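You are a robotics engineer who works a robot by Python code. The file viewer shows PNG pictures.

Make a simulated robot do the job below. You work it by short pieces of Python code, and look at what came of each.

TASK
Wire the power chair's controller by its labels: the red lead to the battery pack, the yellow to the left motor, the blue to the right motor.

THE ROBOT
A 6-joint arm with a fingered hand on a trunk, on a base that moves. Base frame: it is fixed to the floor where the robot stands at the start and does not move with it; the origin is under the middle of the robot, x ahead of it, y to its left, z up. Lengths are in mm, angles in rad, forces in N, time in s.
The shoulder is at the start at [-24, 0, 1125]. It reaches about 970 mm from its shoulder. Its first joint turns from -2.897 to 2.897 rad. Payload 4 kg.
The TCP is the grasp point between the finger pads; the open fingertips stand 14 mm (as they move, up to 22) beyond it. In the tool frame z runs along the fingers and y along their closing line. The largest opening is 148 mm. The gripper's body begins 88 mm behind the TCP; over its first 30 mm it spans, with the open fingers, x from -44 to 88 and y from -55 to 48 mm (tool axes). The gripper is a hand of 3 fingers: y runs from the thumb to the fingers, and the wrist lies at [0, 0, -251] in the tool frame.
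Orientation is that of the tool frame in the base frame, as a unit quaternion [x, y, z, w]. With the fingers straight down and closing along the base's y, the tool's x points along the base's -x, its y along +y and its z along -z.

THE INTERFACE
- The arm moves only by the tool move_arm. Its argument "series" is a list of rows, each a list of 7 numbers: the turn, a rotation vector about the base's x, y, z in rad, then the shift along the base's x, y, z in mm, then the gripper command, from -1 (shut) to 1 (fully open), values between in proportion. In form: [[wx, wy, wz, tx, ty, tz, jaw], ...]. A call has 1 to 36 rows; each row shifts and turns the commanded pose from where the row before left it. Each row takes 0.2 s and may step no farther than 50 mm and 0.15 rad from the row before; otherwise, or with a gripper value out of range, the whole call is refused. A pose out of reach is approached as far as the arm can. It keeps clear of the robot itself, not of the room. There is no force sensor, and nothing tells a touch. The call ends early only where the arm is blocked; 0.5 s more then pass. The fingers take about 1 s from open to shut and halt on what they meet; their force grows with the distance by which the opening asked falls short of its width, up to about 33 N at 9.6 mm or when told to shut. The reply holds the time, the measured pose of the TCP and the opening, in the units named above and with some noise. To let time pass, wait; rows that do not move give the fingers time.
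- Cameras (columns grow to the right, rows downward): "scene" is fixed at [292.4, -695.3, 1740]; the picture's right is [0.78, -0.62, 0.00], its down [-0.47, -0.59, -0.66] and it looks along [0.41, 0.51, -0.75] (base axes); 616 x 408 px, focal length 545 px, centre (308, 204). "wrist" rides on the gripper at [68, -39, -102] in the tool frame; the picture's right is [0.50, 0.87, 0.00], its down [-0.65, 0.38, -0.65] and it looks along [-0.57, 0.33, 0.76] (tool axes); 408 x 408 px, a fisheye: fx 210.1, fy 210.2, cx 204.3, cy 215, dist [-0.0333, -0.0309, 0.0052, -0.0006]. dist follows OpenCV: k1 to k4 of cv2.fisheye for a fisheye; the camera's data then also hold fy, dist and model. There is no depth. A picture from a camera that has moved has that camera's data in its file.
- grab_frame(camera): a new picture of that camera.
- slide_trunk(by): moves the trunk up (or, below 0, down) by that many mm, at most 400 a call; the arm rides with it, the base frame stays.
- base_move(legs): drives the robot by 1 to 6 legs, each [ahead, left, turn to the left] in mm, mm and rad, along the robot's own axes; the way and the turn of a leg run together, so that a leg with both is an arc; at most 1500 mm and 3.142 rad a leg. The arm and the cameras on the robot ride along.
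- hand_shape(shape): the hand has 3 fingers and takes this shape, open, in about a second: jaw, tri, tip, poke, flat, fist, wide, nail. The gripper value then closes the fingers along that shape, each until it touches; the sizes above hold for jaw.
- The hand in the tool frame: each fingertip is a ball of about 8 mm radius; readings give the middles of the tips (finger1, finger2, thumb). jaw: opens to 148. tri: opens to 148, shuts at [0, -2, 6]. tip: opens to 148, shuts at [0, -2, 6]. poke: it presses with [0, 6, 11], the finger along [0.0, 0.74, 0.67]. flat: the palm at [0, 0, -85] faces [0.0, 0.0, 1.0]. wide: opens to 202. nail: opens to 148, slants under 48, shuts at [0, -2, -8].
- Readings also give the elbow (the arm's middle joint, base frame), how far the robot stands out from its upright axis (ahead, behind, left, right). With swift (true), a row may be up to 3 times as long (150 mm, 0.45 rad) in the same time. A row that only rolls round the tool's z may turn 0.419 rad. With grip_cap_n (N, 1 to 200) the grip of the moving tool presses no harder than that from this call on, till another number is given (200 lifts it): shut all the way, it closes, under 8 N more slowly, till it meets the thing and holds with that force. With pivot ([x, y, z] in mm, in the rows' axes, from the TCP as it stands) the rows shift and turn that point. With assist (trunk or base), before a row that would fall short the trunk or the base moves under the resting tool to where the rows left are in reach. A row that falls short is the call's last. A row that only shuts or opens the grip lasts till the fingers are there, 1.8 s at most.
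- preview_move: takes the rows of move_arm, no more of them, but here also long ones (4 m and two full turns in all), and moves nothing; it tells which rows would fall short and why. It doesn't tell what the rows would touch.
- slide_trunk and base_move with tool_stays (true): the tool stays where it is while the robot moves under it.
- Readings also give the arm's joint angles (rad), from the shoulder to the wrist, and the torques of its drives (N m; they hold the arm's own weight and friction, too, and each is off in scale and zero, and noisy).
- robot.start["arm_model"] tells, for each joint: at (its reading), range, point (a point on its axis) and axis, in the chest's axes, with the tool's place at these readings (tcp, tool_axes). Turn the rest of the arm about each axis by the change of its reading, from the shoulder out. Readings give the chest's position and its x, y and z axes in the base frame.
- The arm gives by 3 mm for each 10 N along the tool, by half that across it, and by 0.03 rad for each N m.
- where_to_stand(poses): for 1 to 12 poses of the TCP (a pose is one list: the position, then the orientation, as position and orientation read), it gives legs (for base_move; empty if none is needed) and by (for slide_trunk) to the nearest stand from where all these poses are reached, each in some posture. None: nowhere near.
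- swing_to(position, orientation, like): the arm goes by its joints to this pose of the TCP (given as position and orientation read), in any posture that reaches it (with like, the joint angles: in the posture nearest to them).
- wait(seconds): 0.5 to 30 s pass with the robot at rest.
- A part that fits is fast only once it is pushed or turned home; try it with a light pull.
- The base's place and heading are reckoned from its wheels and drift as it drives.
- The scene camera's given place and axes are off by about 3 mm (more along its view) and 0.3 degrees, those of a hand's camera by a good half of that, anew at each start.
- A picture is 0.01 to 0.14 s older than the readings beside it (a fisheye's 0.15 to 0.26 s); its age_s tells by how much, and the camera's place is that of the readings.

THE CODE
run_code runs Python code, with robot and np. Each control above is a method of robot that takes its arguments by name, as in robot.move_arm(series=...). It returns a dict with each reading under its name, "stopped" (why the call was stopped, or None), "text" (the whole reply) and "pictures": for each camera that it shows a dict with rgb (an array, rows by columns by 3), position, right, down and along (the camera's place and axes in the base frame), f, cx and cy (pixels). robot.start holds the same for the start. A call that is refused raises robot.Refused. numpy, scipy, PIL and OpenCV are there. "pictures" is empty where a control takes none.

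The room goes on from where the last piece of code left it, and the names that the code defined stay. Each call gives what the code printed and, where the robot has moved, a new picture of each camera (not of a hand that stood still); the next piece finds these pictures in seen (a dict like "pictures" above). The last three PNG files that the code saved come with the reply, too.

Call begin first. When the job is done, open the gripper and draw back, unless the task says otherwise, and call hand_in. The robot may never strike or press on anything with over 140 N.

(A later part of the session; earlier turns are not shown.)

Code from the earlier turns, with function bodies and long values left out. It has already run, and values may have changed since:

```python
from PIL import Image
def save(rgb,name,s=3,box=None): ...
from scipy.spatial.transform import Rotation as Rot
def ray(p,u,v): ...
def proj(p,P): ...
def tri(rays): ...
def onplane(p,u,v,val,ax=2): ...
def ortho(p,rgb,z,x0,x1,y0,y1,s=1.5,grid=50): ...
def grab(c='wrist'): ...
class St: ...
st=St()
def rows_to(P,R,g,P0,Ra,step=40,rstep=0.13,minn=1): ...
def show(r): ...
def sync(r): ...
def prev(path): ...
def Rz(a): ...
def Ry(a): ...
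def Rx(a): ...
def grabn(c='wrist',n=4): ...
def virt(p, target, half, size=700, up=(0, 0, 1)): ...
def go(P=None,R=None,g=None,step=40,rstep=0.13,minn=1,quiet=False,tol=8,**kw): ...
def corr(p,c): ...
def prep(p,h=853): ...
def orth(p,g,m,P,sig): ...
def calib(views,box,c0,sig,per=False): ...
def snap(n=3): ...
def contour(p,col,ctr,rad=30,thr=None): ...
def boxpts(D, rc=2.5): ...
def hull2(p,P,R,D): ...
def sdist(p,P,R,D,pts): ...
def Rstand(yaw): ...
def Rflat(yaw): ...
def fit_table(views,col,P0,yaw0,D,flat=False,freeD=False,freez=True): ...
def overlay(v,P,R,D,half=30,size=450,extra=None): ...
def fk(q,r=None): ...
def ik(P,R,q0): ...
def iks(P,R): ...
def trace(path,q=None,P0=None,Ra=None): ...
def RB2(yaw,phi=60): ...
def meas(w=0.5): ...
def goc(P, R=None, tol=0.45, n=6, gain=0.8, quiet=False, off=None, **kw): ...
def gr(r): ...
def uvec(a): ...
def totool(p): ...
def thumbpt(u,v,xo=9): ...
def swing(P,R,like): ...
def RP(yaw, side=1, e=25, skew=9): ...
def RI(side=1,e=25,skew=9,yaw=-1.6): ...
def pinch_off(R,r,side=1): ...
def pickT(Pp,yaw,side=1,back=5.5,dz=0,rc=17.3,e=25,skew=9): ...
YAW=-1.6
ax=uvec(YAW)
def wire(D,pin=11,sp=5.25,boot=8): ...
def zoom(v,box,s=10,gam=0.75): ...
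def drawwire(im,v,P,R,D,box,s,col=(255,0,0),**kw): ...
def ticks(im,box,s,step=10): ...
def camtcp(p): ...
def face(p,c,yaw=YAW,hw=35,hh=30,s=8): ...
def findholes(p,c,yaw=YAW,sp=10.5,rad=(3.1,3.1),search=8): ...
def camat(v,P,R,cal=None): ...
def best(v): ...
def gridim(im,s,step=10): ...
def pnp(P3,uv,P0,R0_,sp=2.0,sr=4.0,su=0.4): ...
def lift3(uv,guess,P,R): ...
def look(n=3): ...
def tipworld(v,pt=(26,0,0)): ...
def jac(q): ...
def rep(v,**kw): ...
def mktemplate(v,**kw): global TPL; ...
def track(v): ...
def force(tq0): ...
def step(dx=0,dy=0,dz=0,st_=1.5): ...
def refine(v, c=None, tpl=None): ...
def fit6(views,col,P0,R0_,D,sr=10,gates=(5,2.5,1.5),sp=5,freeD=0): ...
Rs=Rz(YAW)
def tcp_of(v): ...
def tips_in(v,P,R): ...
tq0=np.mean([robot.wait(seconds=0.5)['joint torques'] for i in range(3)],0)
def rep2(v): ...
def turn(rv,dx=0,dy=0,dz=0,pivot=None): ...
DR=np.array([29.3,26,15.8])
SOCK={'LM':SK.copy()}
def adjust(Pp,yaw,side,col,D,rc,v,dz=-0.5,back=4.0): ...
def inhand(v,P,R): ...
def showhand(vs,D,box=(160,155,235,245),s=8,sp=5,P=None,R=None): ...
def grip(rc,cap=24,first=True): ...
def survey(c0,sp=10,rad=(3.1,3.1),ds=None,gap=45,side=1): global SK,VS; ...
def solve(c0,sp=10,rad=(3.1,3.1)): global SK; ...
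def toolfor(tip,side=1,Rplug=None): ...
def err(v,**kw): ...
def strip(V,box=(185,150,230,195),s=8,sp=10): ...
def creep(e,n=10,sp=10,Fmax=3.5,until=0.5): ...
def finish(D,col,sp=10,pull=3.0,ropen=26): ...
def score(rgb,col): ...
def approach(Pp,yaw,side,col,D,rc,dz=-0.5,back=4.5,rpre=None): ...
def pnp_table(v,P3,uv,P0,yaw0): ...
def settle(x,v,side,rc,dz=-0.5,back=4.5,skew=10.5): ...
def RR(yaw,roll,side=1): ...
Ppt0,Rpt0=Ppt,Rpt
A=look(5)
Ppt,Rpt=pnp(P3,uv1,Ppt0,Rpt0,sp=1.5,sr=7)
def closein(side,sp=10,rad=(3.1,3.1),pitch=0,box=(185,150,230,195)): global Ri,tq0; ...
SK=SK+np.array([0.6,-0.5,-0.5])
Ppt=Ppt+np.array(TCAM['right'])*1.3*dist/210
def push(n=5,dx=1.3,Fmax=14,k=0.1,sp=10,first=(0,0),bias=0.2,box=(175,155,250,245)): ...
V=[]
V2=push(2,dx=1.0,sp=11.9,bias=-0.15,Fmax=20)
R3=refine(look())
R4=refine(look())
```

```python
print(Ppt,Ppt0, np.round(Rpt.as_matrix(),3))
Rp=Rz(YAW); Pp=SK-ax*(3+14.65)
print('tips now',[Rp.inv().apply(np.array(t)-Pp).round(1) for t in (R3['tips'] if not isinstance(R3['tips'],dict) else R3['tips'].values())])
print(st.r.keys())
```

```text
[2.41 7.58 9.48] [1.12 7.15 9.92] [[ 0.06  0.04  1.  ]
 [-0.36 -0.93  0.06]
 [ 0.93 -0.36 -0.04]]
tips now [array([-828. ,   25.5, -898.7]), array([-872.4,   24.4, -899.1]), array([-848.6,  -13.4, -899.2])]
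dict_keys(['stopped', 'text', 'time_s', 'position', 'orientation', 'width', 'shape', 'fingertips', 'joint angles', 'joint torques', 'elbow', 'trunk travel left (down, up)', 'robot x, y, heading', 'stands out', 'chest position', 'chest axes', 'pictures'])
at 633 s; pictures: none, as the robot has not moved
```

```python
q=refine(V2[-1]); print('at slip',tips_in(q,Pp,Rp).round(1).tolist(), V2[-1]['tips'].tolist())
print('A tips',A['tips'].tolist(), (Rpt.inv().apply(A['tips']-Ppt)).round(1).tolist())
print('open',tips_in(R3,Pp,Rp).round(1).tolist(), R3['tips'].tolist())
print('now',tips_in(R4,Pp,Rp).round(1).tolist(), tcp_of(R4)[0]-st.P)
print(Rp.inv().apply(st.R.apply([0,0,1])),Rp.inv().apply(st.R.apply([1,0,0])))
```

```text
at slip [[1.9, 8.1, 12.2], [-1.5, 8.9, -12.9], [0.8, 21.0, -0.3]] [[12.1, 6.1, 4.7], [-13.2, 4.6, 3.7], [0.1, -6.5, 0.2]]
A tips [[13.3, 4.6, 5.4], [-13.6, 5.2, 5.0], [-0.4, -8.7, 2.6]] [[-2.1, 4.7, 10.9], [-4.2, 3.2, -15.9], [-0.7, 17.5, -3.5]]
open [[-0.4, -0.9, 21.9], [-6.2, -2.7, -22.1], [10.1, 34.1, -2.6]] [[21.9, 13.4, 6.2], [-22.5, 13.6, 5.8], [0.2, -24.9, 5.7]]
now [[-19.1, 8.0, 23.8], [-24.9, 6.3, -20.1], [-8.0, 44.1, -0.9]] [-0.71 -0.14 -1.76]
[ 0.93 -0.36 -0.1 ] [0.12 0.04 0.99]
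at 633 s; pictures: none, as the robot has not moved
```

```python
off=tcp_of(R4)[0]-st.P
T=Pp+Rp.apply([-7.5,0.5,0])-st.R.apply([0,7,5.5])-off
print(T,st.P, st.R.apply([0,0,-251])+T)
go(T,g=gr(24),step=4,quiet=True); robot.wait(seconds=0.5); q=refine(look(3)); print(tips_in(q,Pp,Rp).round(1).tolist())
go(st.P+(T+off-tcp_of(q)[0]),g=gr(20),step=2,quiet=True,grip_cap_n=6); robot.wait(seconds=0.6); q=refine(look(3)); print(tips_in(q,Pp,Rp).round(1).tolist())
tqs=[robot.wait(seconds=0.5)['joint torques'] for i in range(3)]; print(force(tq0)); 
Image.fromarray(overlay(q,Pp,Rs,DR,half=35,size=600)).save('a.png')
```

```text
[839.75 -25.74 906.67] [827.48 -12.48 908.34] [609.7   71.52 931.57]
[[-7.1, -3.5, 21.4], [-12.1, -4.5, -19.9], [3.3, 29.0, -1.8]]
[[-5.4, -3.1, 17.8], [-10.1, -4.4, -16.3], [2.6, 24.4, -1.6]]
[ 0.73 -0.24 -0.15]
at 639 s; pictures: scene, wrist, a.png
```

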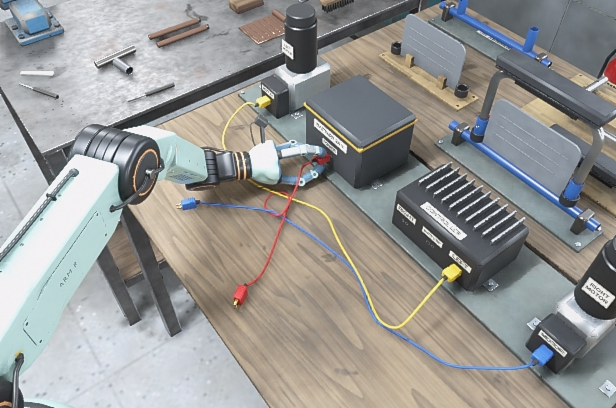

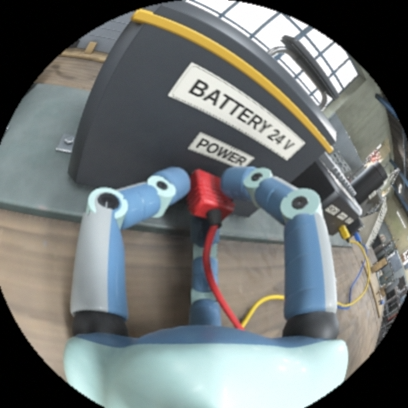

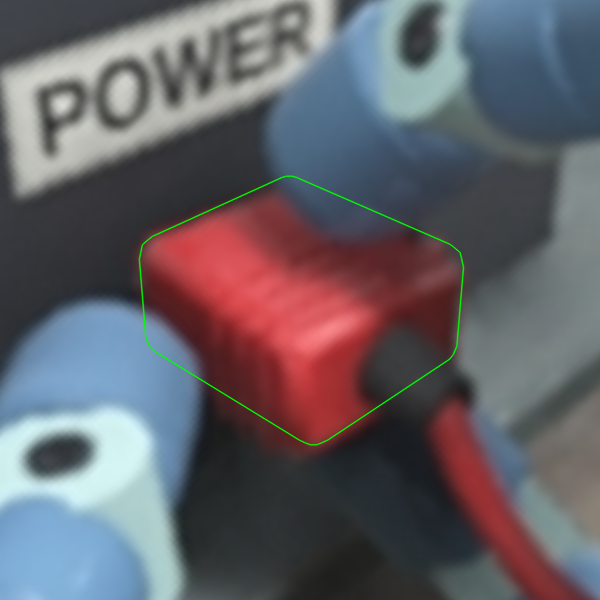

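```python
v=step(1.5,1.5,-0.5)
tq0=np.mean([robot.wait(seconds=0.5)['joint torques'] for i in range(3)],0)
go(g=gr(13.1),quiet=True,grip_cap_n=6); robot.wait(seconds=0.6); q=refine(look(2)); print(tips_in(q,Pp,Rp).round(1).tolist(),force(tq0))
go(g=gr(11),quiet=True,grip_cap_n=34); robot.wait(seconds=0.6); q=refine(look(2)); print(tips_in(q,Pp,Rp).round(1).tolist(),force(tq0),st.r['width'])
V=push(8,dx=1.4,sp=11.9,bias=0,Fmax=22)
q=refine(V[-1]); print(tips_in(q,Pp,Rp).round(1).tolist())
```

```text
[[-3.7, 1.2, 14.4], [-7.7, -0.5, -15.5], [2.2, 20.6, -3.0]] [-1.91  1.04 -0.37]
[[-3.7, 2.0, 11.7], [-6.1, 2.8, -13.3], [0.1, 18.8, -1.8]] [-3.97  0.13 -1.06] 15.6
tcp-SK [-25.   10.2   0.2] hole px [207.22 178.94] F [-0.02 -0.17 -0.79] w 15.7
tcp-SK [-24.34  10.36   0.26] hole px [207.58 179.7 ] F [ 4.65  0.05 -1.02] w 15.6
tcp-SK [-24.29  10.9    0.21] hole px [208.22 179.9 ] F [ 8.1   0.43 -2.54] w 15.7
tcp-SK [-23.96  11.     0.25] hole px [208.41 180.3 ] F [10.67  0.38 -2.71] w 15.7
tcp-SK [-23.83  10.98   0.41] hole px [208.31 180.57] F [12.73 -0.45 -1.44] w 15.7
tcp-SK [-23.54  10.86   0.4 ] hole px [208.28 180.81] F [14.19 -0.96 -1.38] w 15.7
tcp-SK [-21.9   11.79   0.62] hole px [209.69 182.99] F [14.82 -0.72 -2.2 ] w 16.8
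tcp-SK [-21.73  12.13   0.67] hole px [210.08 183.32] F [16.34 -0.46 -1.98] w 16.9
[[-1.2, 3.8, 12.5], [-3.8, 5.7, -13.0], [-0.2, 19.3, -0.6]]
at 654 s; pictures: scene, wrist, a.png
```

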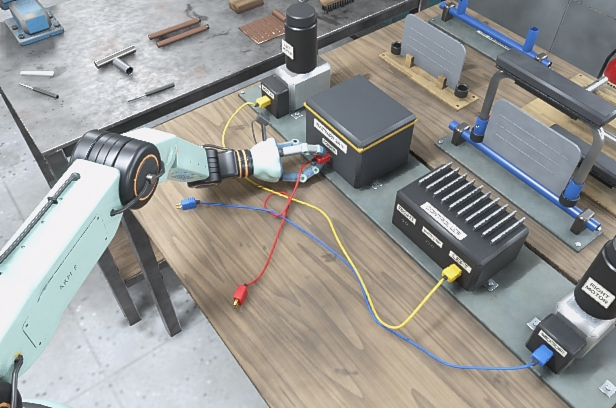

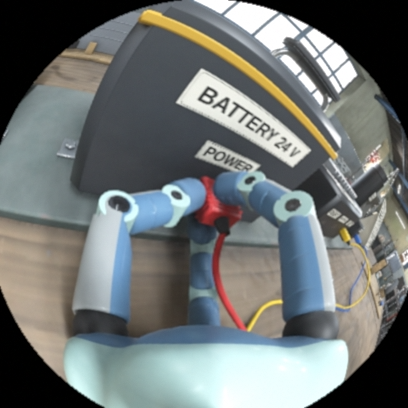

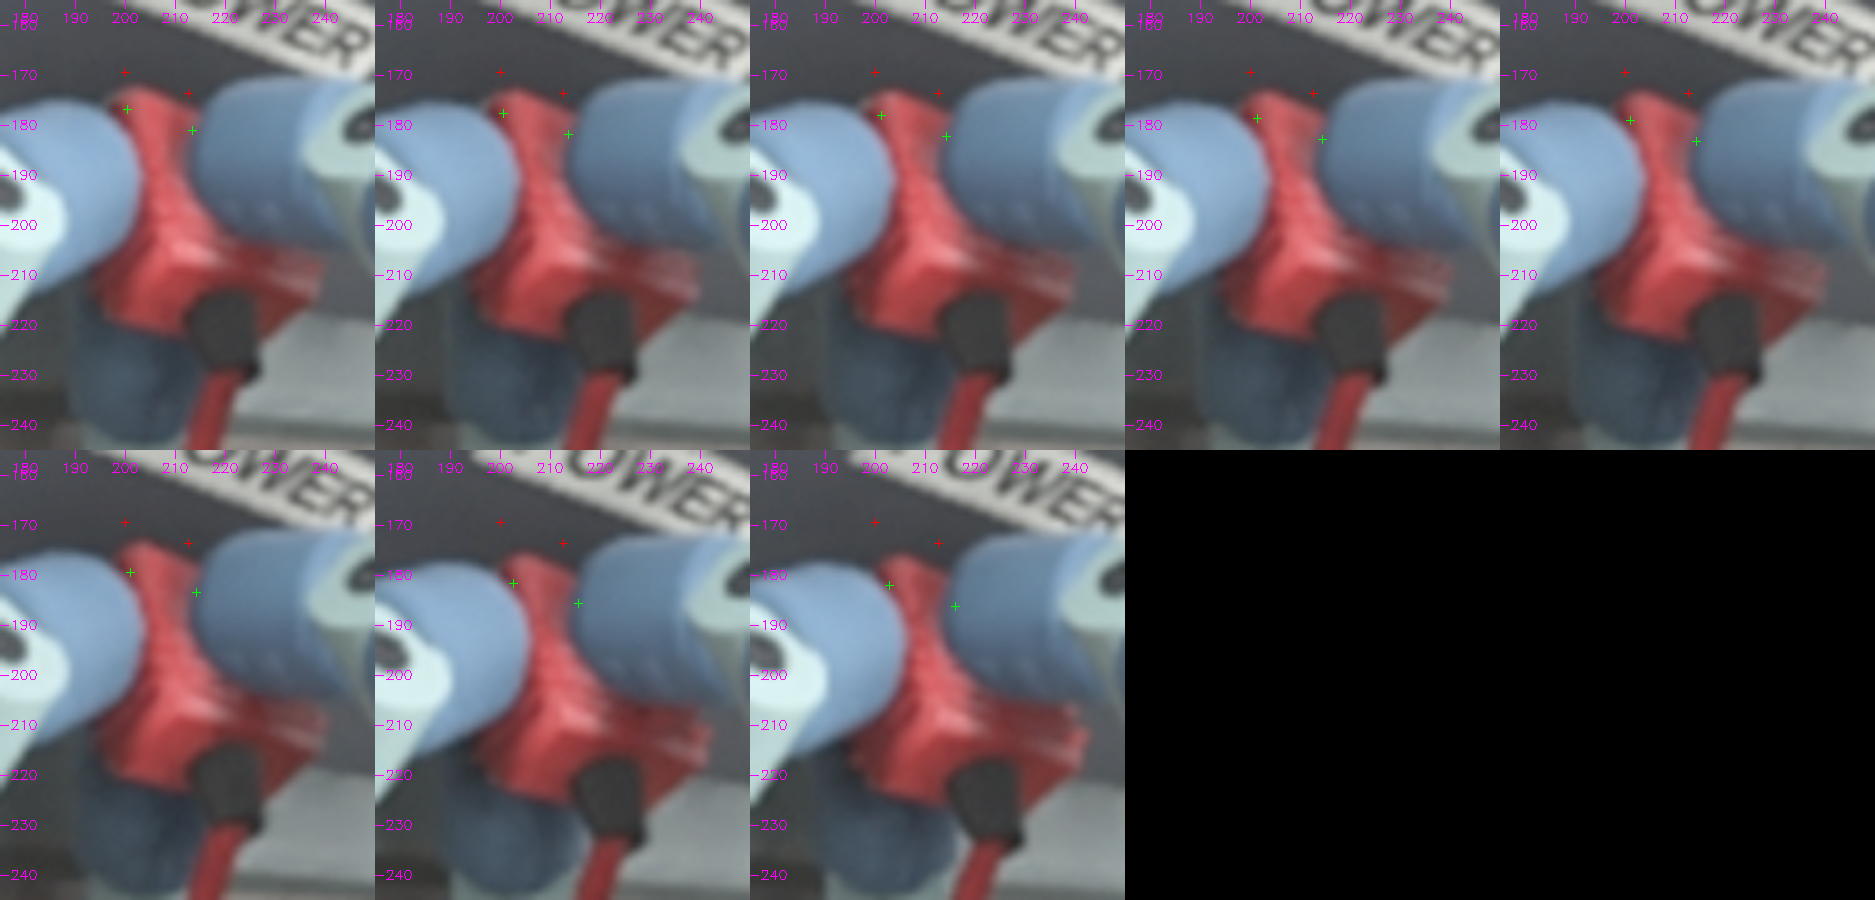

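```python
V=push(4,dx=1.4,sp=11.9,bias=-0.1,Fmax=23)
q=refine(V[-1]); print(tips_in(q,Pp,Rp).round(1).tolist())
```

```text
tcp-SK [-21.07  12.17   0.78] hole px [210.27 184.11] F [18.88 -1.94 -0.44] w 16.8
tcp-SK [-20.4   13.41   1.18] hole px [211.51 185.57] F [20.6  -2.05  0.36] w 16.8
tcp-SK [-19.21  14.25   1.03] hole px [212.98 186.94] F [22.49 -2.76 -0.47] w 16.9
tcp-SK [-18.35  14.89   1.07] hole px [213.94 188.08] F [23.33 -2.43  1.  ] w 16.9
[[2.5, 6.9, 13.2], [-0.3, 10.4, -11.9], [0.9, 19.8, 0.2]]
at 657 s; pictures: scene, wrist, a.png
```

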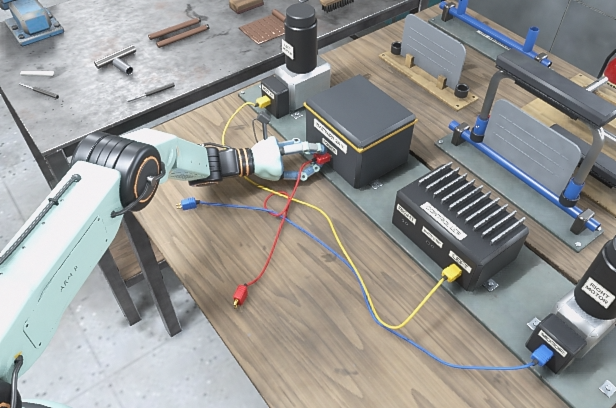

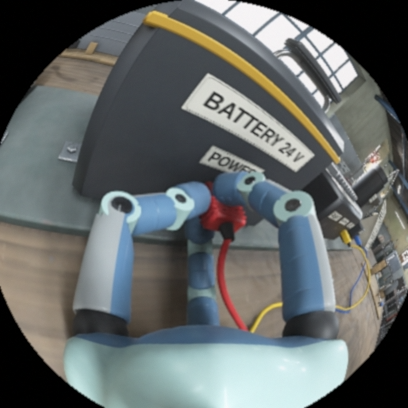

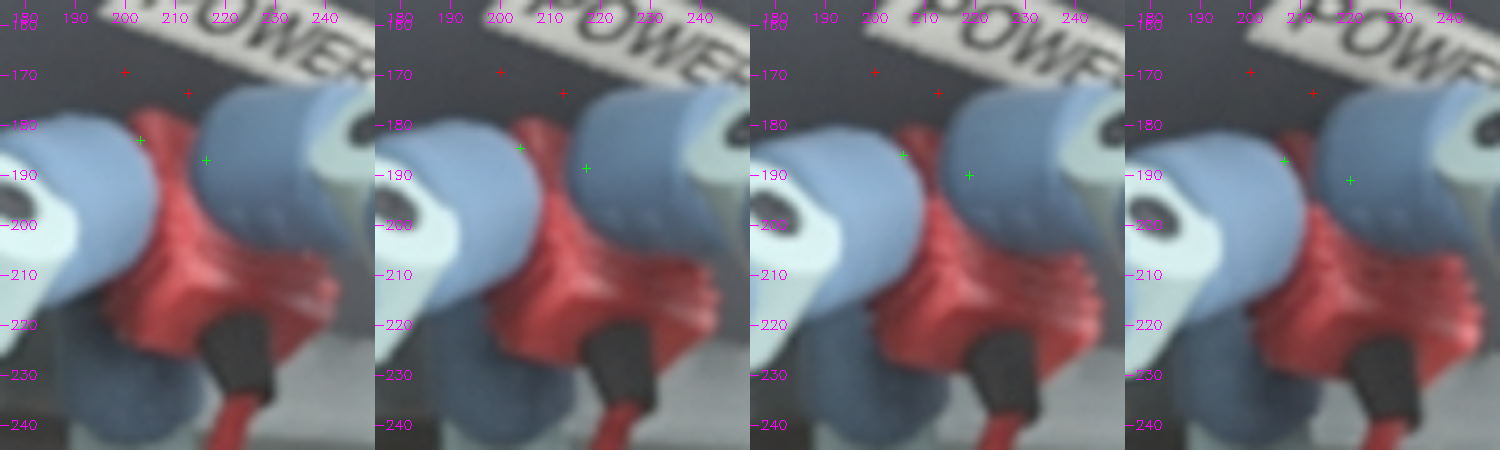

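```python
def ease():
    for i in range(5):
        F=force(tq0)
        if F[0]<1: break
        v=step(-min(3,F[0]/2.6),np.clip(-F[1]*0.2,-.6,.6),np.clip(-F[2]*0.2,-.6,.6)); rep2(v)
ease()
R4old=R4
go(g=gr(21),quiet=True); robot.wait(seconds=0.5)
go(g=gr(26),quiet=True); robot.wait(seconds=0.5)
go(R4old['cmdP'],step=4,quiet=True); R4=refine(look())
Image.fromarray(np.vstack([np.hstack([overlay(q,SK-ax*DR[0]/2,Rs,DR,half=35,size=600),gridim(face(q,SK,hw=30,hh=30,s=10),10,5)]) for q in (R4old,R4)])).save('b.png')
```

```text
tcp-SK [-17.98  14.14   0.43] hole px [213.82 187.67] F [14.6  -3.32 -0.77] w 16.8
tcp-SK [-18.42  14.01   0.39] hole px [213.55 187.13] F [ 9.18 -3.28 -0.79] w 16.8
tcp-SK [-18.99  13.71   0.5 ] hole px [212.93 186.54] F [ 2.16 -2.83 -0.3 ] w 16.5
tcp-SK [-18.93  13.65   0.57] hole px [212.83 186.64] F [ 1.64 -1.81  1.8 ] w 16.5
tcp-SK [-19.02  13.31   0.43] hole px [212.54 186.3 ] F [-0.77 -2.49 -0.04] w 16.5
at 668 s; pictures: scene, wrist, b.png
```

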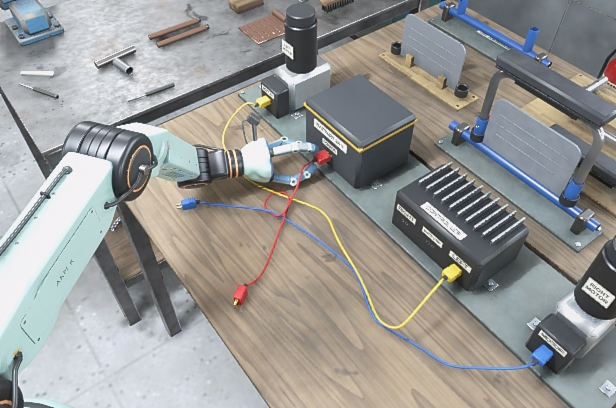

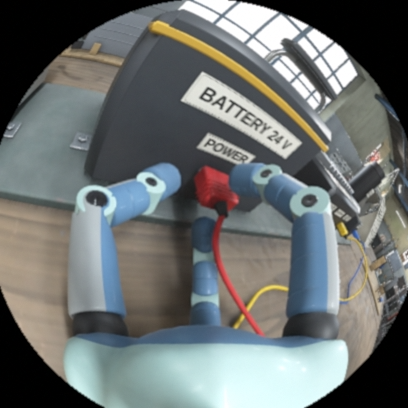

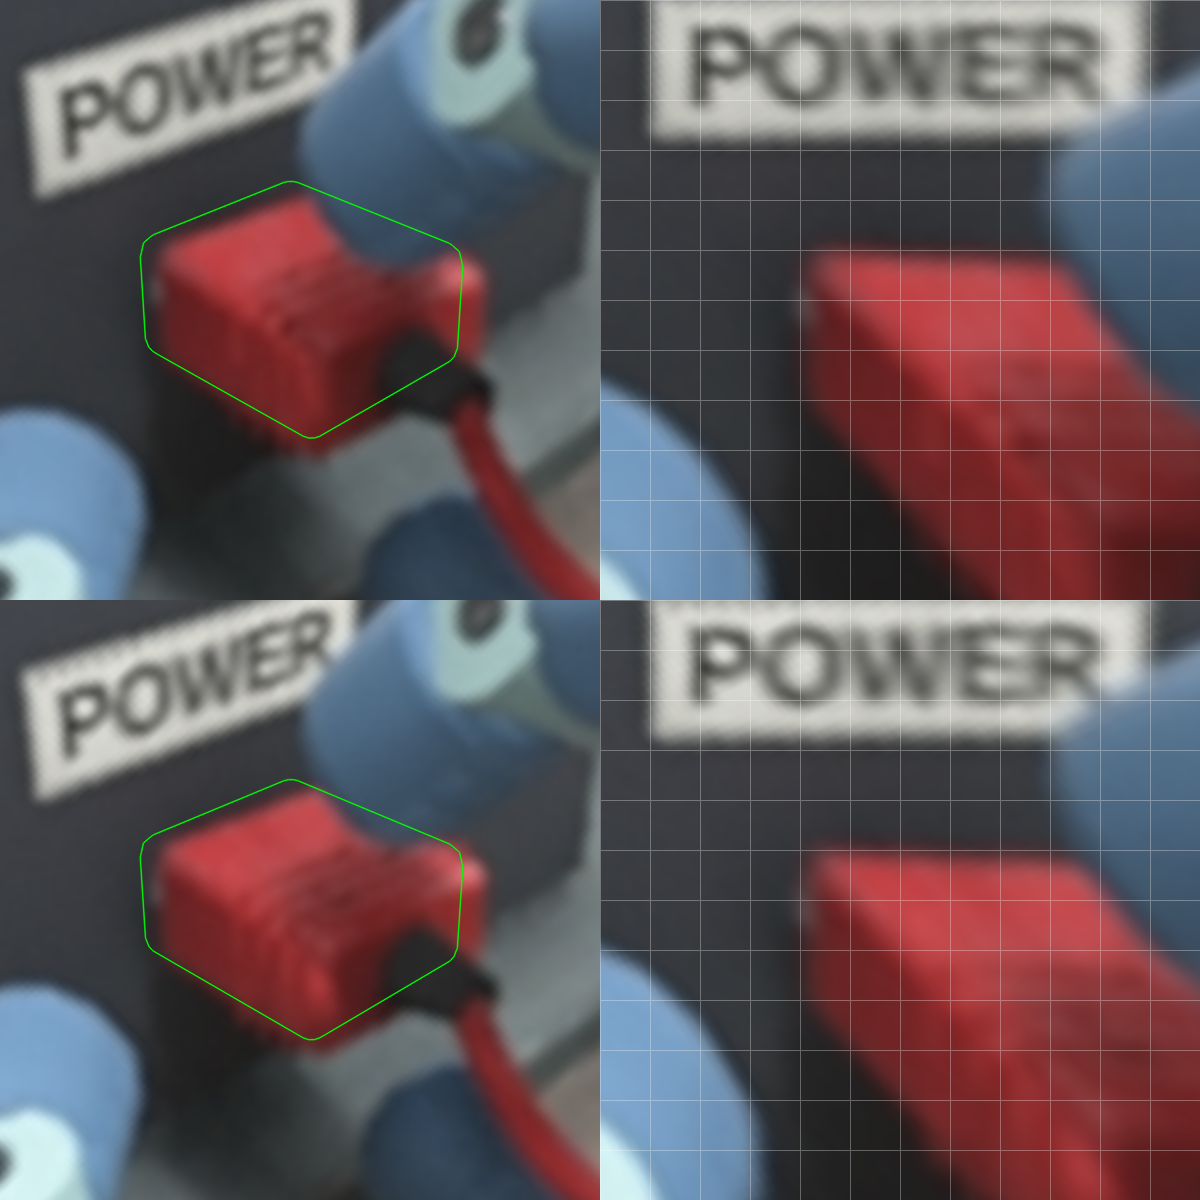

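```python
ims=[gridim(face(refine(q) if 'ref' not in q else q,SK+uvec(YAW+90)*5+[0,0,5],hw=15,hh=15,s=15),15,5) for q in [R3,V2[0],V[0],V[1],V[3],R4]]
Image.fromarray(np.vstack([np.hstack(ims[:3]),np.hstack(ims[3:])])).save('a.png')
print(Rs.inv().apply(np.array(R4['position'])-SK),Rs.inv().apply(np.array(V[3]['position'])-SK)); print(SOCK)
```

```text
[-112.18   97.79   78.51] [-87.26  90.69  76.55]
{'LM': array([872.4 , 198.29, 906.84]), 'L': array([ 857.43, -420.1 ,  905.8 ]), 'RM': array([ 854.49, -615.6 ,  905.54])}
at 668 s; pictures: a.png
```

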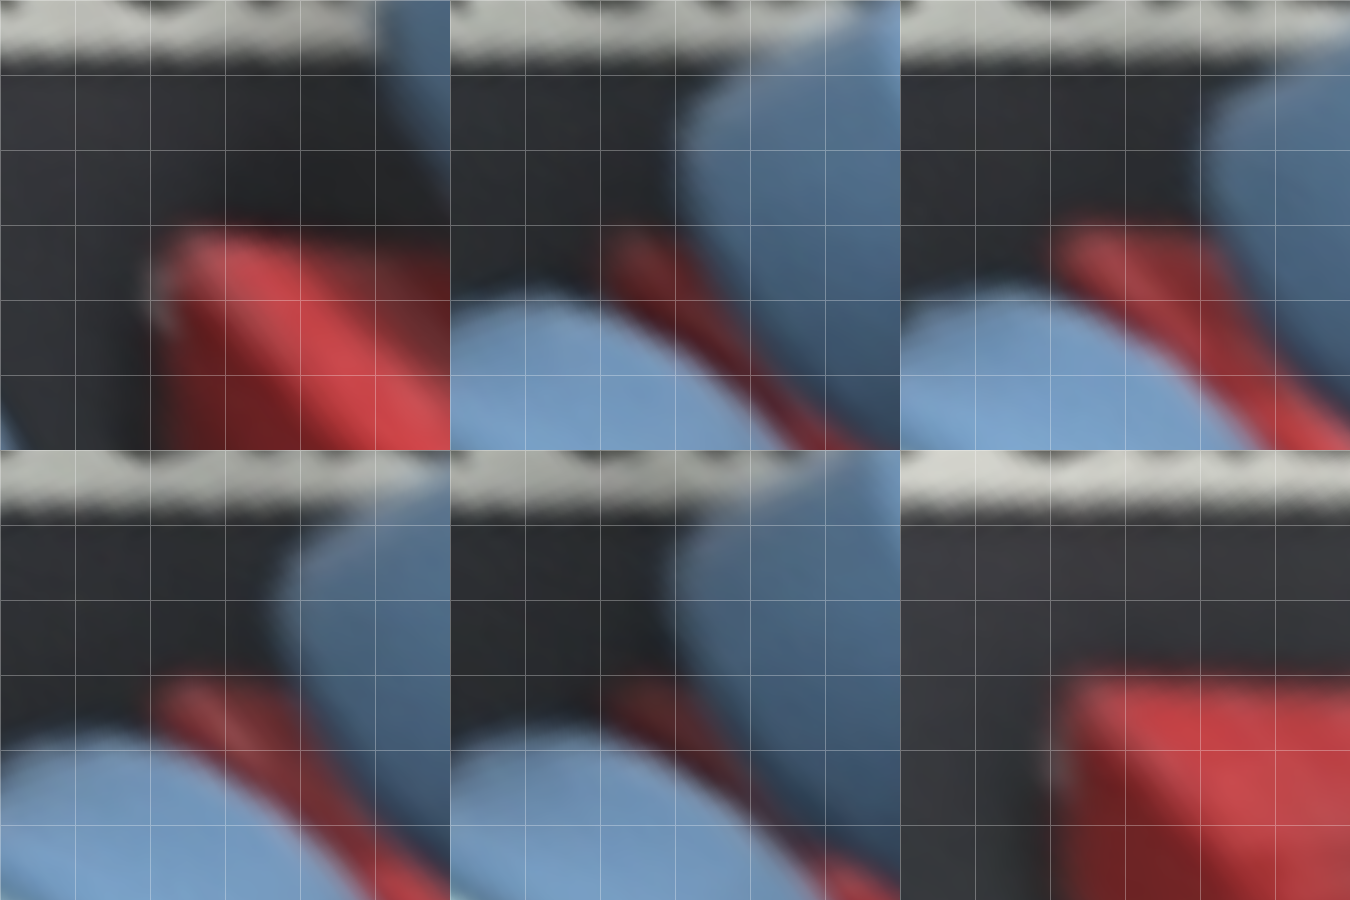

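```python
def Rpush(el=13,yaw=YAW):
    z=np.array([1.,0,0]); y=np.array([0,0,-1.]); x=np.cross(y,z)
    return Rz(yaw)*Ry(el)*Rot.from_matrix(np.c_[x,y,z])
P1=st.P-st.R.apply([0,0,1])*30+[0,0,4]
Rq=Rpush(); print(Rq.apply([0,0,1]),Rq.apply([0,1,0]))
P2=P1+[-10,10,90]; P3_=SK-ax*70+[0,0,90]
print(st.r['joint angles'])
trace([(P1,st.R),(P2,st.R),(P3_,Rq),(SK-ax*60+[0,0,6],Rq),(SK-ax*35+[0,0,6],Rq)])
```

```text
[ 0.97 -0.03 -0.22] [-0.22  0.01 -0.97]
[-0.642, 1.314, 0.0, 1.103, -1.977, 1.218, -2.269]
[799.98  -0.85 915.32] [-0.69  1.28  1.18 -1.95  1.26 -2.24] maxstep 0.01 
[ 789.98    9.15 1005.32] [-0.72  1.08  1.33 -1.91  1.26 -2.3 ] maxstep 0.02 
[796.56 -33.71 994.91] [-0.54  0.87  1.73 -2.45  0.99 -0.33] maxstep 0.18 
[806.56 -33.99 910.91] [-0.52  1.08  1.6  -2.5   1.05 -0.27] maxstep 0.02 
[831.55 -34.69 910.91] [-0.5   1.1   1.51 -2.5   0.99 -0.3 ] maxstep 0.01
at 668 s; pictures: none, as the robot has not moved
```

```python
go(P1,step=8,quiet=True); go(P2,step=15,quiet=True); go(P3_,Rq,step=20,quiet=True); v=look(3)
go(SK-ax*62+[0,0,45],step=15,quiet=True); v=look(4); q=refine(v); print(q['shift'])
Image.fromarray(np.hstack([overlay(q,SK-ax*(DR[0]/2+g_),Rs,DR,half=35,size=600) for g_ in (0,3.5)])).save('a.png')
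```

```text
[ 1.4   1.72 -2.55]
at 676 s; pictures: scene, wrist, a.png
```

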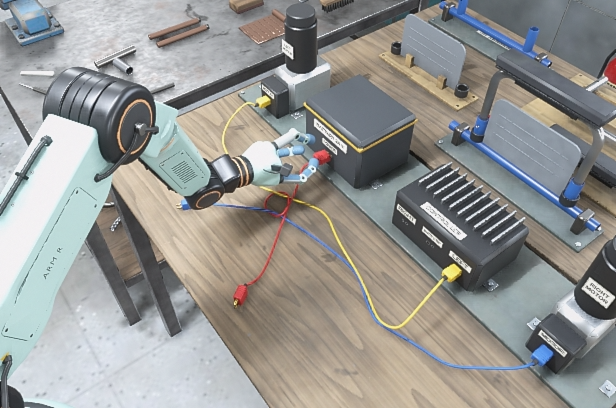

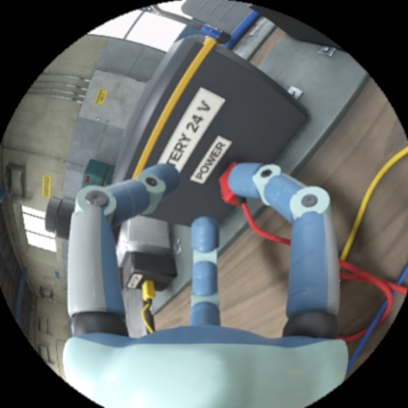

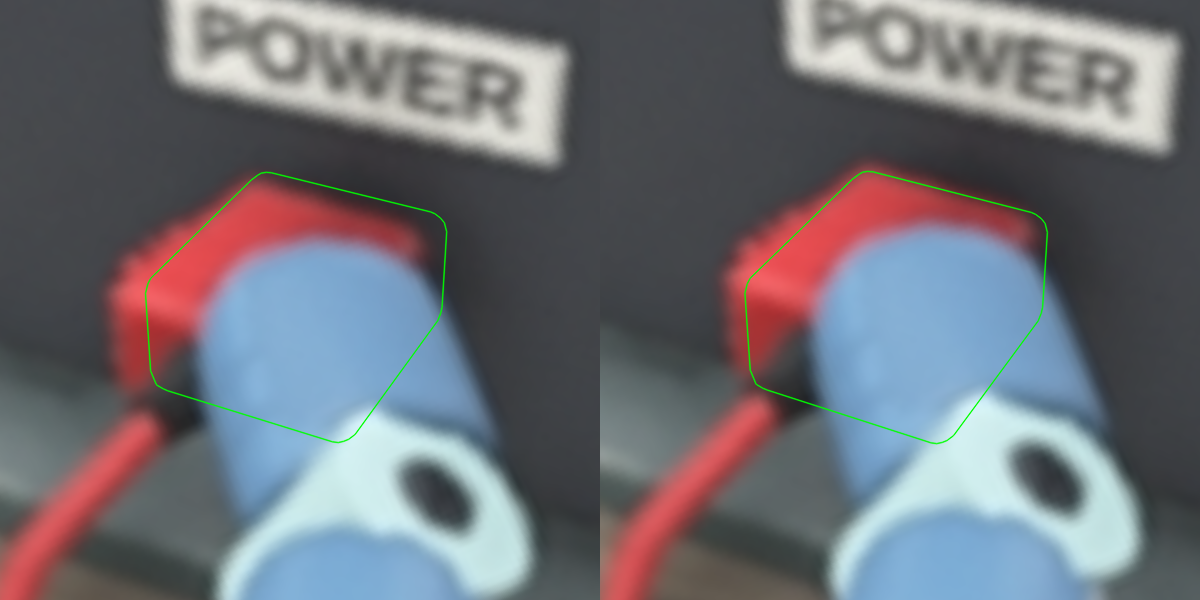

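```python
W=[]
for d in [(-55,-15,25),(-50,0,22)]:
    go(SK+Rs.apply(d),g=gr(30),step=10,quiet=True); robot.wait(seconds=0.5); W.append(refine(look(4))); print(W[-1]['shift'])
Image.fromarray(np.hstack([gridim(face(q,SK,hw=30,hh=30,s=10),10,5) for q in W+[R4]])).save('b.png')
Image.fromarray(np.hstack([overlay(q,SK-ax*(DR[0]/2+3),Rs,DR,half=35,size=600) for q in W+[R4]])).save('a.png')
```

```text
[ 1.65  1.98 -2.2 ]
[ 1.68  1.86 -1.96]
at 680 s; pictures: scene, wrist, b.png, a.png
```

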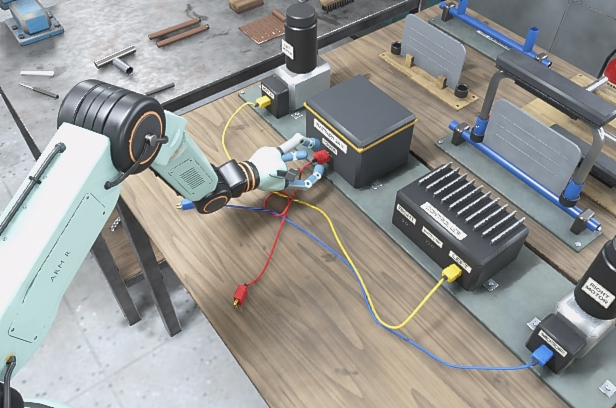

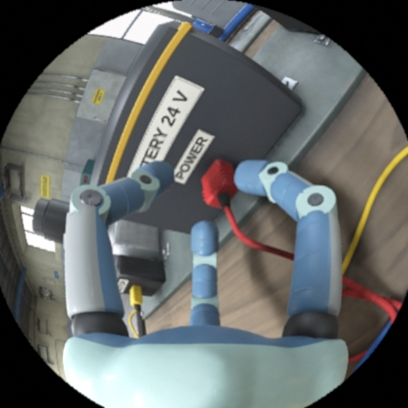

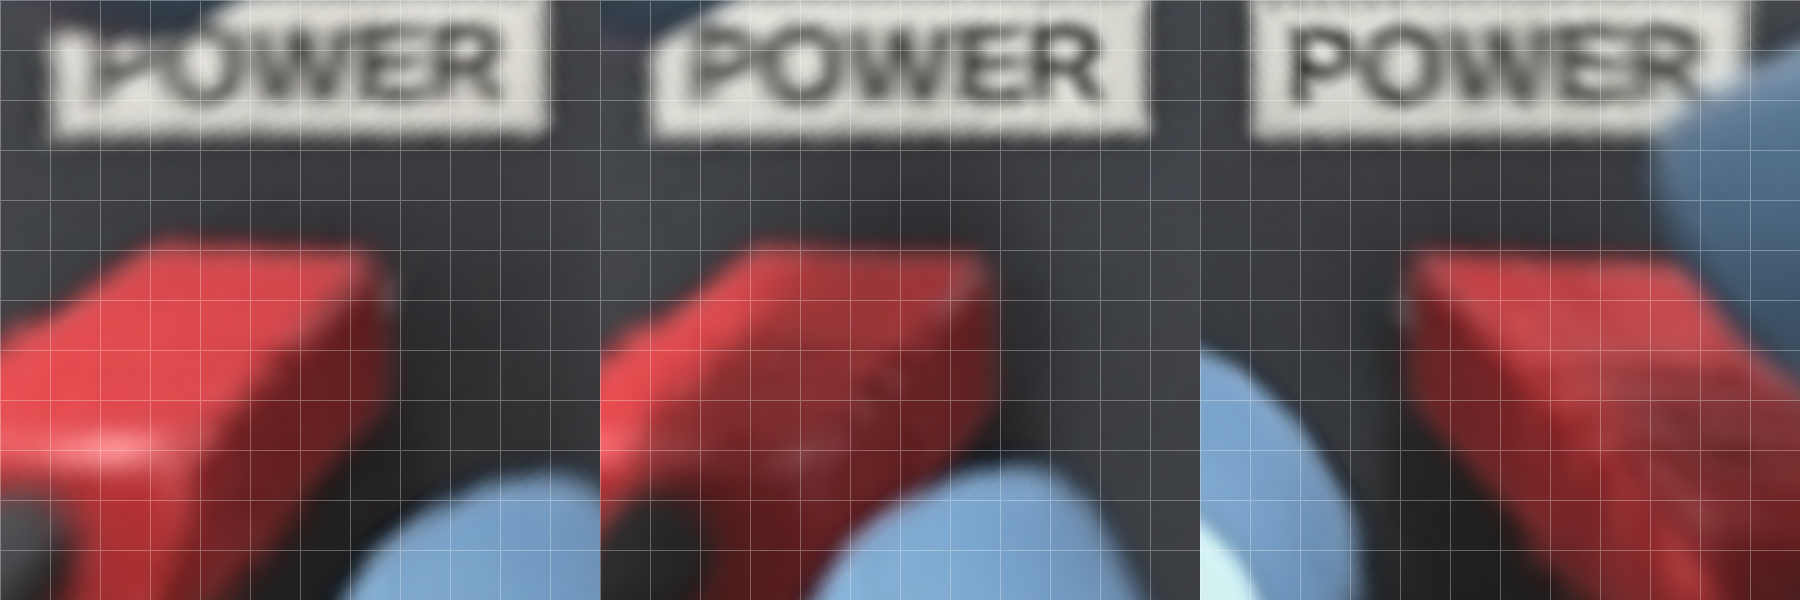

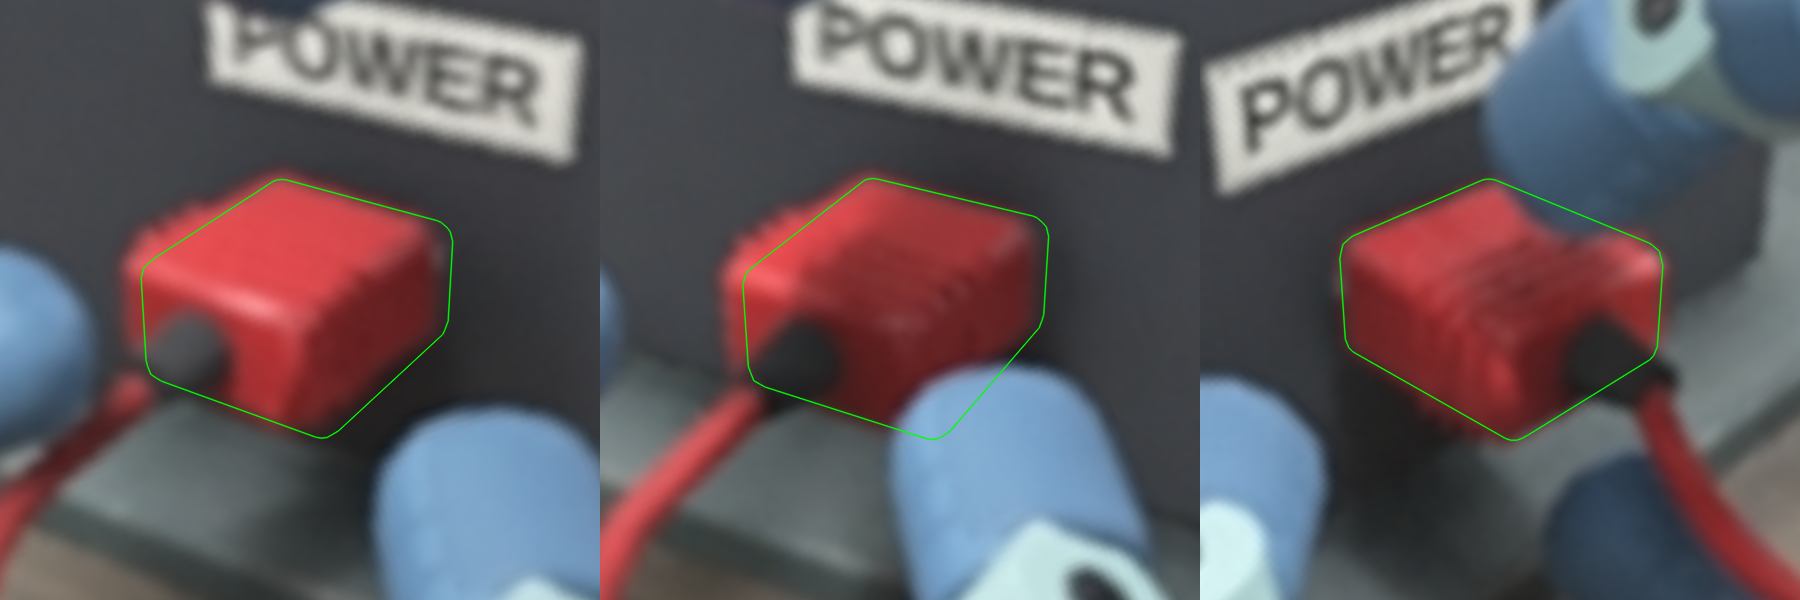

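```python
def mid_at(d,r=14,sh=None):
    return SK+Rs.apply(d)-Rq.apply([0,r/2,6])-sh
sh=tcp_of(W[-1])[0]-st.P; print(sh)
go(mid_at([-48,1.5,0.5],sh=sh)+[0,0,10],g=gr(24),step=5,quiet=True)
go(mid_at([-48,1.5,0.5],sh=sh),step=4,quiet=True); go(g=gr(15),quiet=True,grip_cap_n=10); robot.wait(seconds=0.7)
q=refine(look(4)); print(q['shift'],tips_in(q,SK,Rs).round(1).tolist(),st.r['width'])
box=(150,140,270,260)
Image.fromarray(ticks(zoom(q,box,7),box,7)).save('a.png')
```

```text
[ 1.15  1.81 -1.35]
[ 1.42  1.28 -2.05] [[-48.2, -12.5, 1.1], [-48.3, 13.2, -0.5], [-42.7, 1.3, 22.4]] 14.2
at 684 s; pictures: scene, wrist, a.png
```

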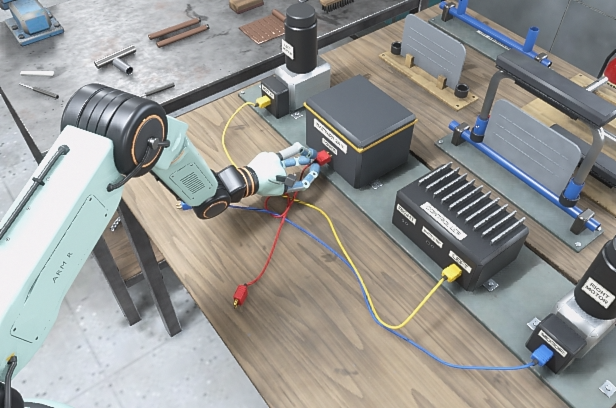

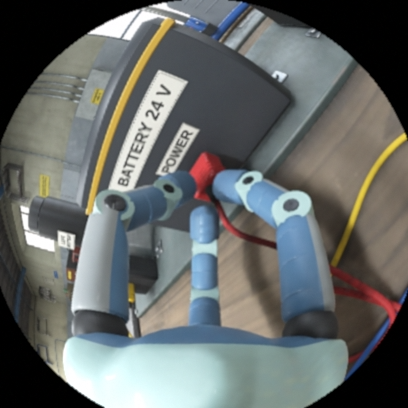

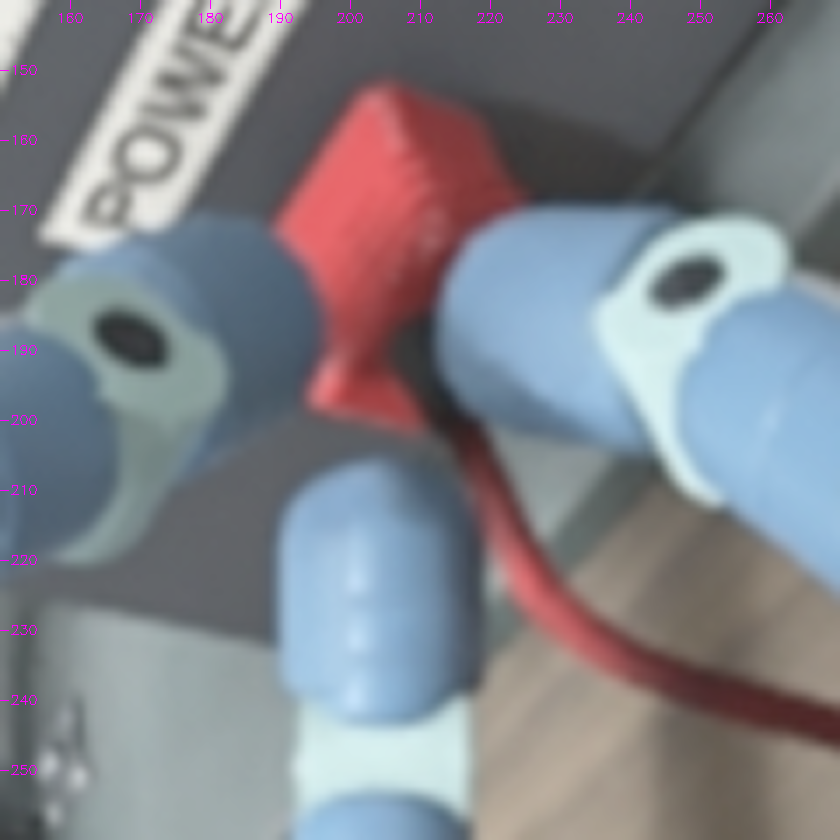

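```python
go(g=gr(14),quiet=True,grip_cap_n=30); robot.wait(seconds=0.6)
v=step(3,0.5,0)
tq0=np.mean([robot.wait(seconds=0.5)['joint torques'] for i in range(3)],0)
def rpush(n,dx=1.3,Fmax=25,k=0.05,drop=None):
    V=[]
    for i in range(n):
        F=force(tq0)
        v=step(dx,np.clip(-F[1]*k,-.3,.3),np.clip(-F[2]*k,-.3,.3)); q=refine(v); V.append(q); F=force(tq0)
        print(tips_in(q,SK,Rs).round(1).tolist(),'F',F.round(1),st.r['width'])
        if F[0]>Fmax: break
    ims=[gridim(face(q,SK,hw=20,hh=20,s=9),9,5) for q in V[-10:]]
    while len(ims)%5: ims.append(ims[0]*0)
    Image.fromarray(np.vstack([np.hstack(ims[i:i+5]) for i in range(0,len(ims),5)])).save('a.png'); return V
V=rpush(10,Fmax=18)
```

```text
[[-43.6, -11.4, 1.7], [-43.2, 13.2, 1.3], [-39.2, 0.2, 21.5]] F [-0.7 -0.   0.3] 12.3
[[-42.4, -11.1, 1.7], [-42.1, 13.5, 1.3], [-38.0, 0.5, 21.5]] F [ 0.4 -0.1  0.3] 12.3
[[-42.1, -11.4, 1.7], [-42.0, 12.7, 1.9], [-37.7, 0.2, 21.6]] F [2.1 0.7 0.4] 12.6
[[-42.5, -11.4, 2.0], [-42.5, 12.7, 2.2], [-38.2, 0.2, 21.8]] F [4.4 0.  0.2] 12.3
[[-41.9, -12.0, 2.3], [-41.6, 12.1, 0.7], [-37.4, -0.1, 21.0]] F [ 5.6  0.5 -0.2] 12.0
[[-41.1, -11.9, 0.6], [-43.0, 12.6, 1.4], [-37.4, -0.0, 21.7]] F [ 7.6  0.8 -0.7] 13.1
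[[-41.6, -11.1, -0.0], [-41.2, 13.9, 1.1], [-36.7, 0.4, 21.1]] F [ 8.8 -0.8 -0.2] 13.2
[[-39.3, -12.7, 1.2], [-39.5, 11.2, 1.7], [-35.1, -0.1, 21.6]] F [11. -0. -1.] 12.5
[[-40.2, -11.8, 0.4], [-38.6, 13.5, 1.4], [-34.8, 0.0, 21.6]] F [ 9.9  0.  -1. ] 12.5
[[-37.6, -11.3, 1.9], [-38.8, 13.3, 1.1], [-33.5, 0.7, 21.7]] F [10.   0.3 -0.6] 13.3
at 699 s; pictures: scene, wrist, a.png
```

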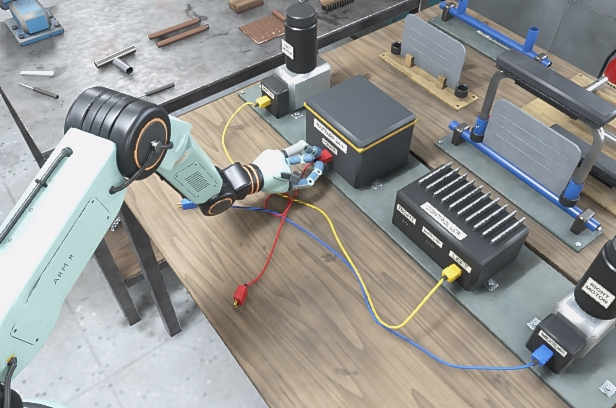

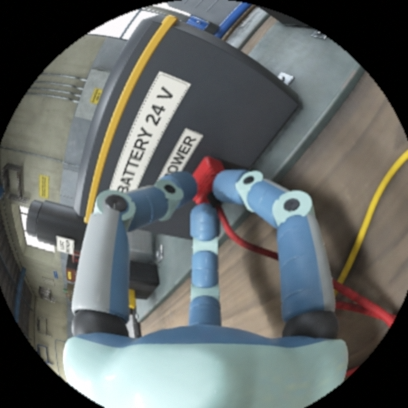

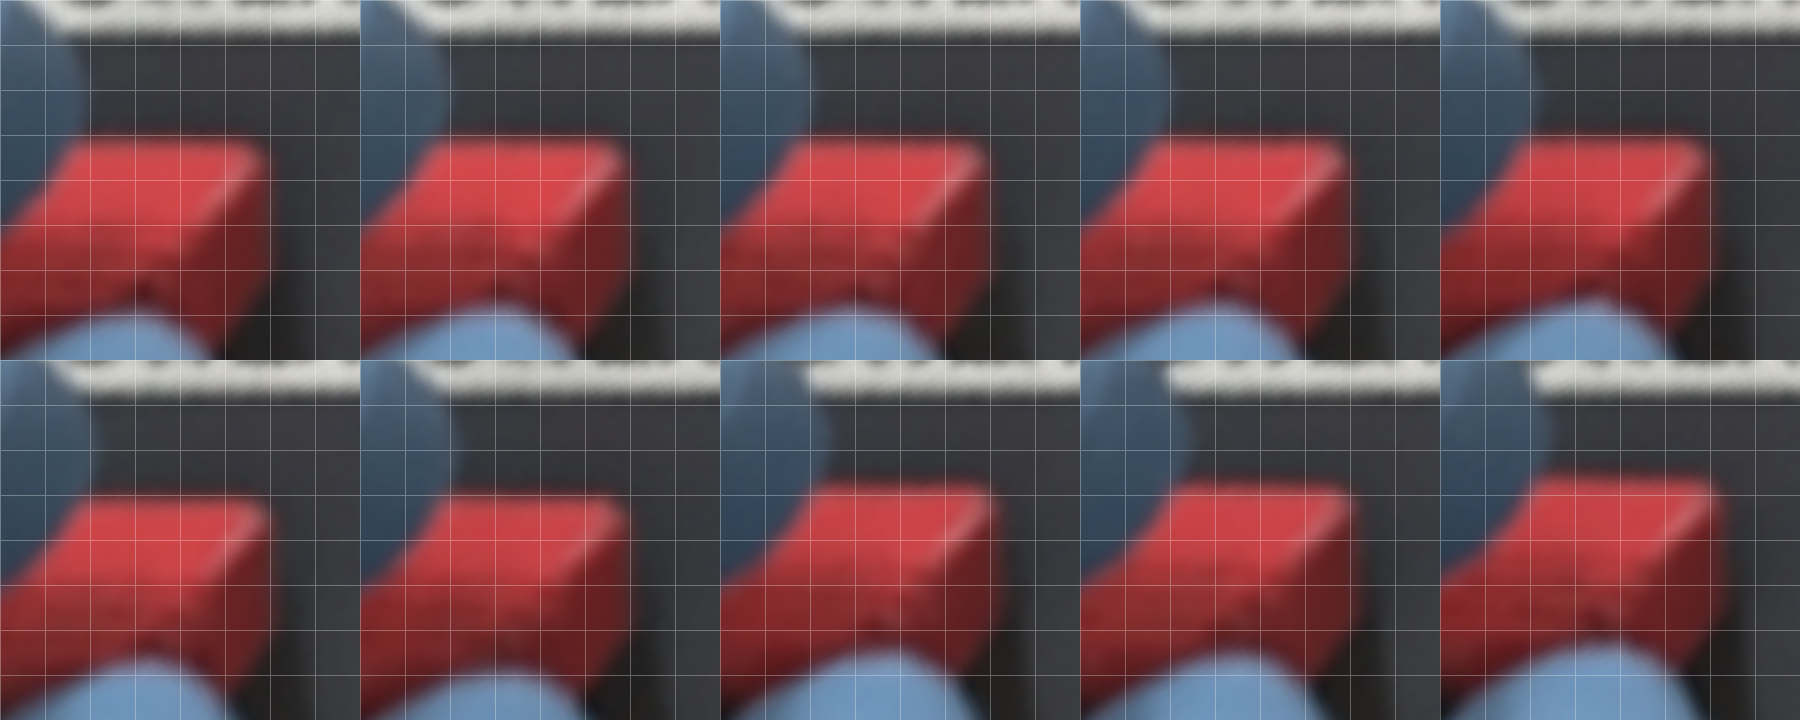

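```python
V=rpush(10,Fmax=24)
```

```text
[[-37.2, -12.4, 2.1], [-38.4, 12.2, 1.3], [-33.0, -0.4, 21.9]] F [10.5  1.5  0.1] 12.2
[[-37.0, -12.8, 1.8], [-38.5, 11.1, 1.4], [-32.8, -0.8, 21.6]] F [13.6  2.  -1. ] 13.3
[[-37.2, -12.2, 1.9], [-37.3, 10.7, 1.2], [-33.1, -0.2, 21.7]] F [16.5  2.2 -1.4] 12.2
[[-37.1, -11.7, 2.1], [-38.1, 11.9, 0.9], [-33.1, -0.2, 22.4]] F [18.7  2.  -0.5] 13.0
[[-36.8, -12.4, 2.0], [-36.3, 11.2, 2.7], [-32.8, -0.9, 22.3]] F [21.   3.1 -1. ] 13.0
[[-36.7, -11.9, 1.4], [-37.3, 10.6, 1.9], [-32.7, -0.4, 21.8]] F [25.4  2.9 -0.5] 12.5
at 705 s; pictures: scene, wrist, a.png
```

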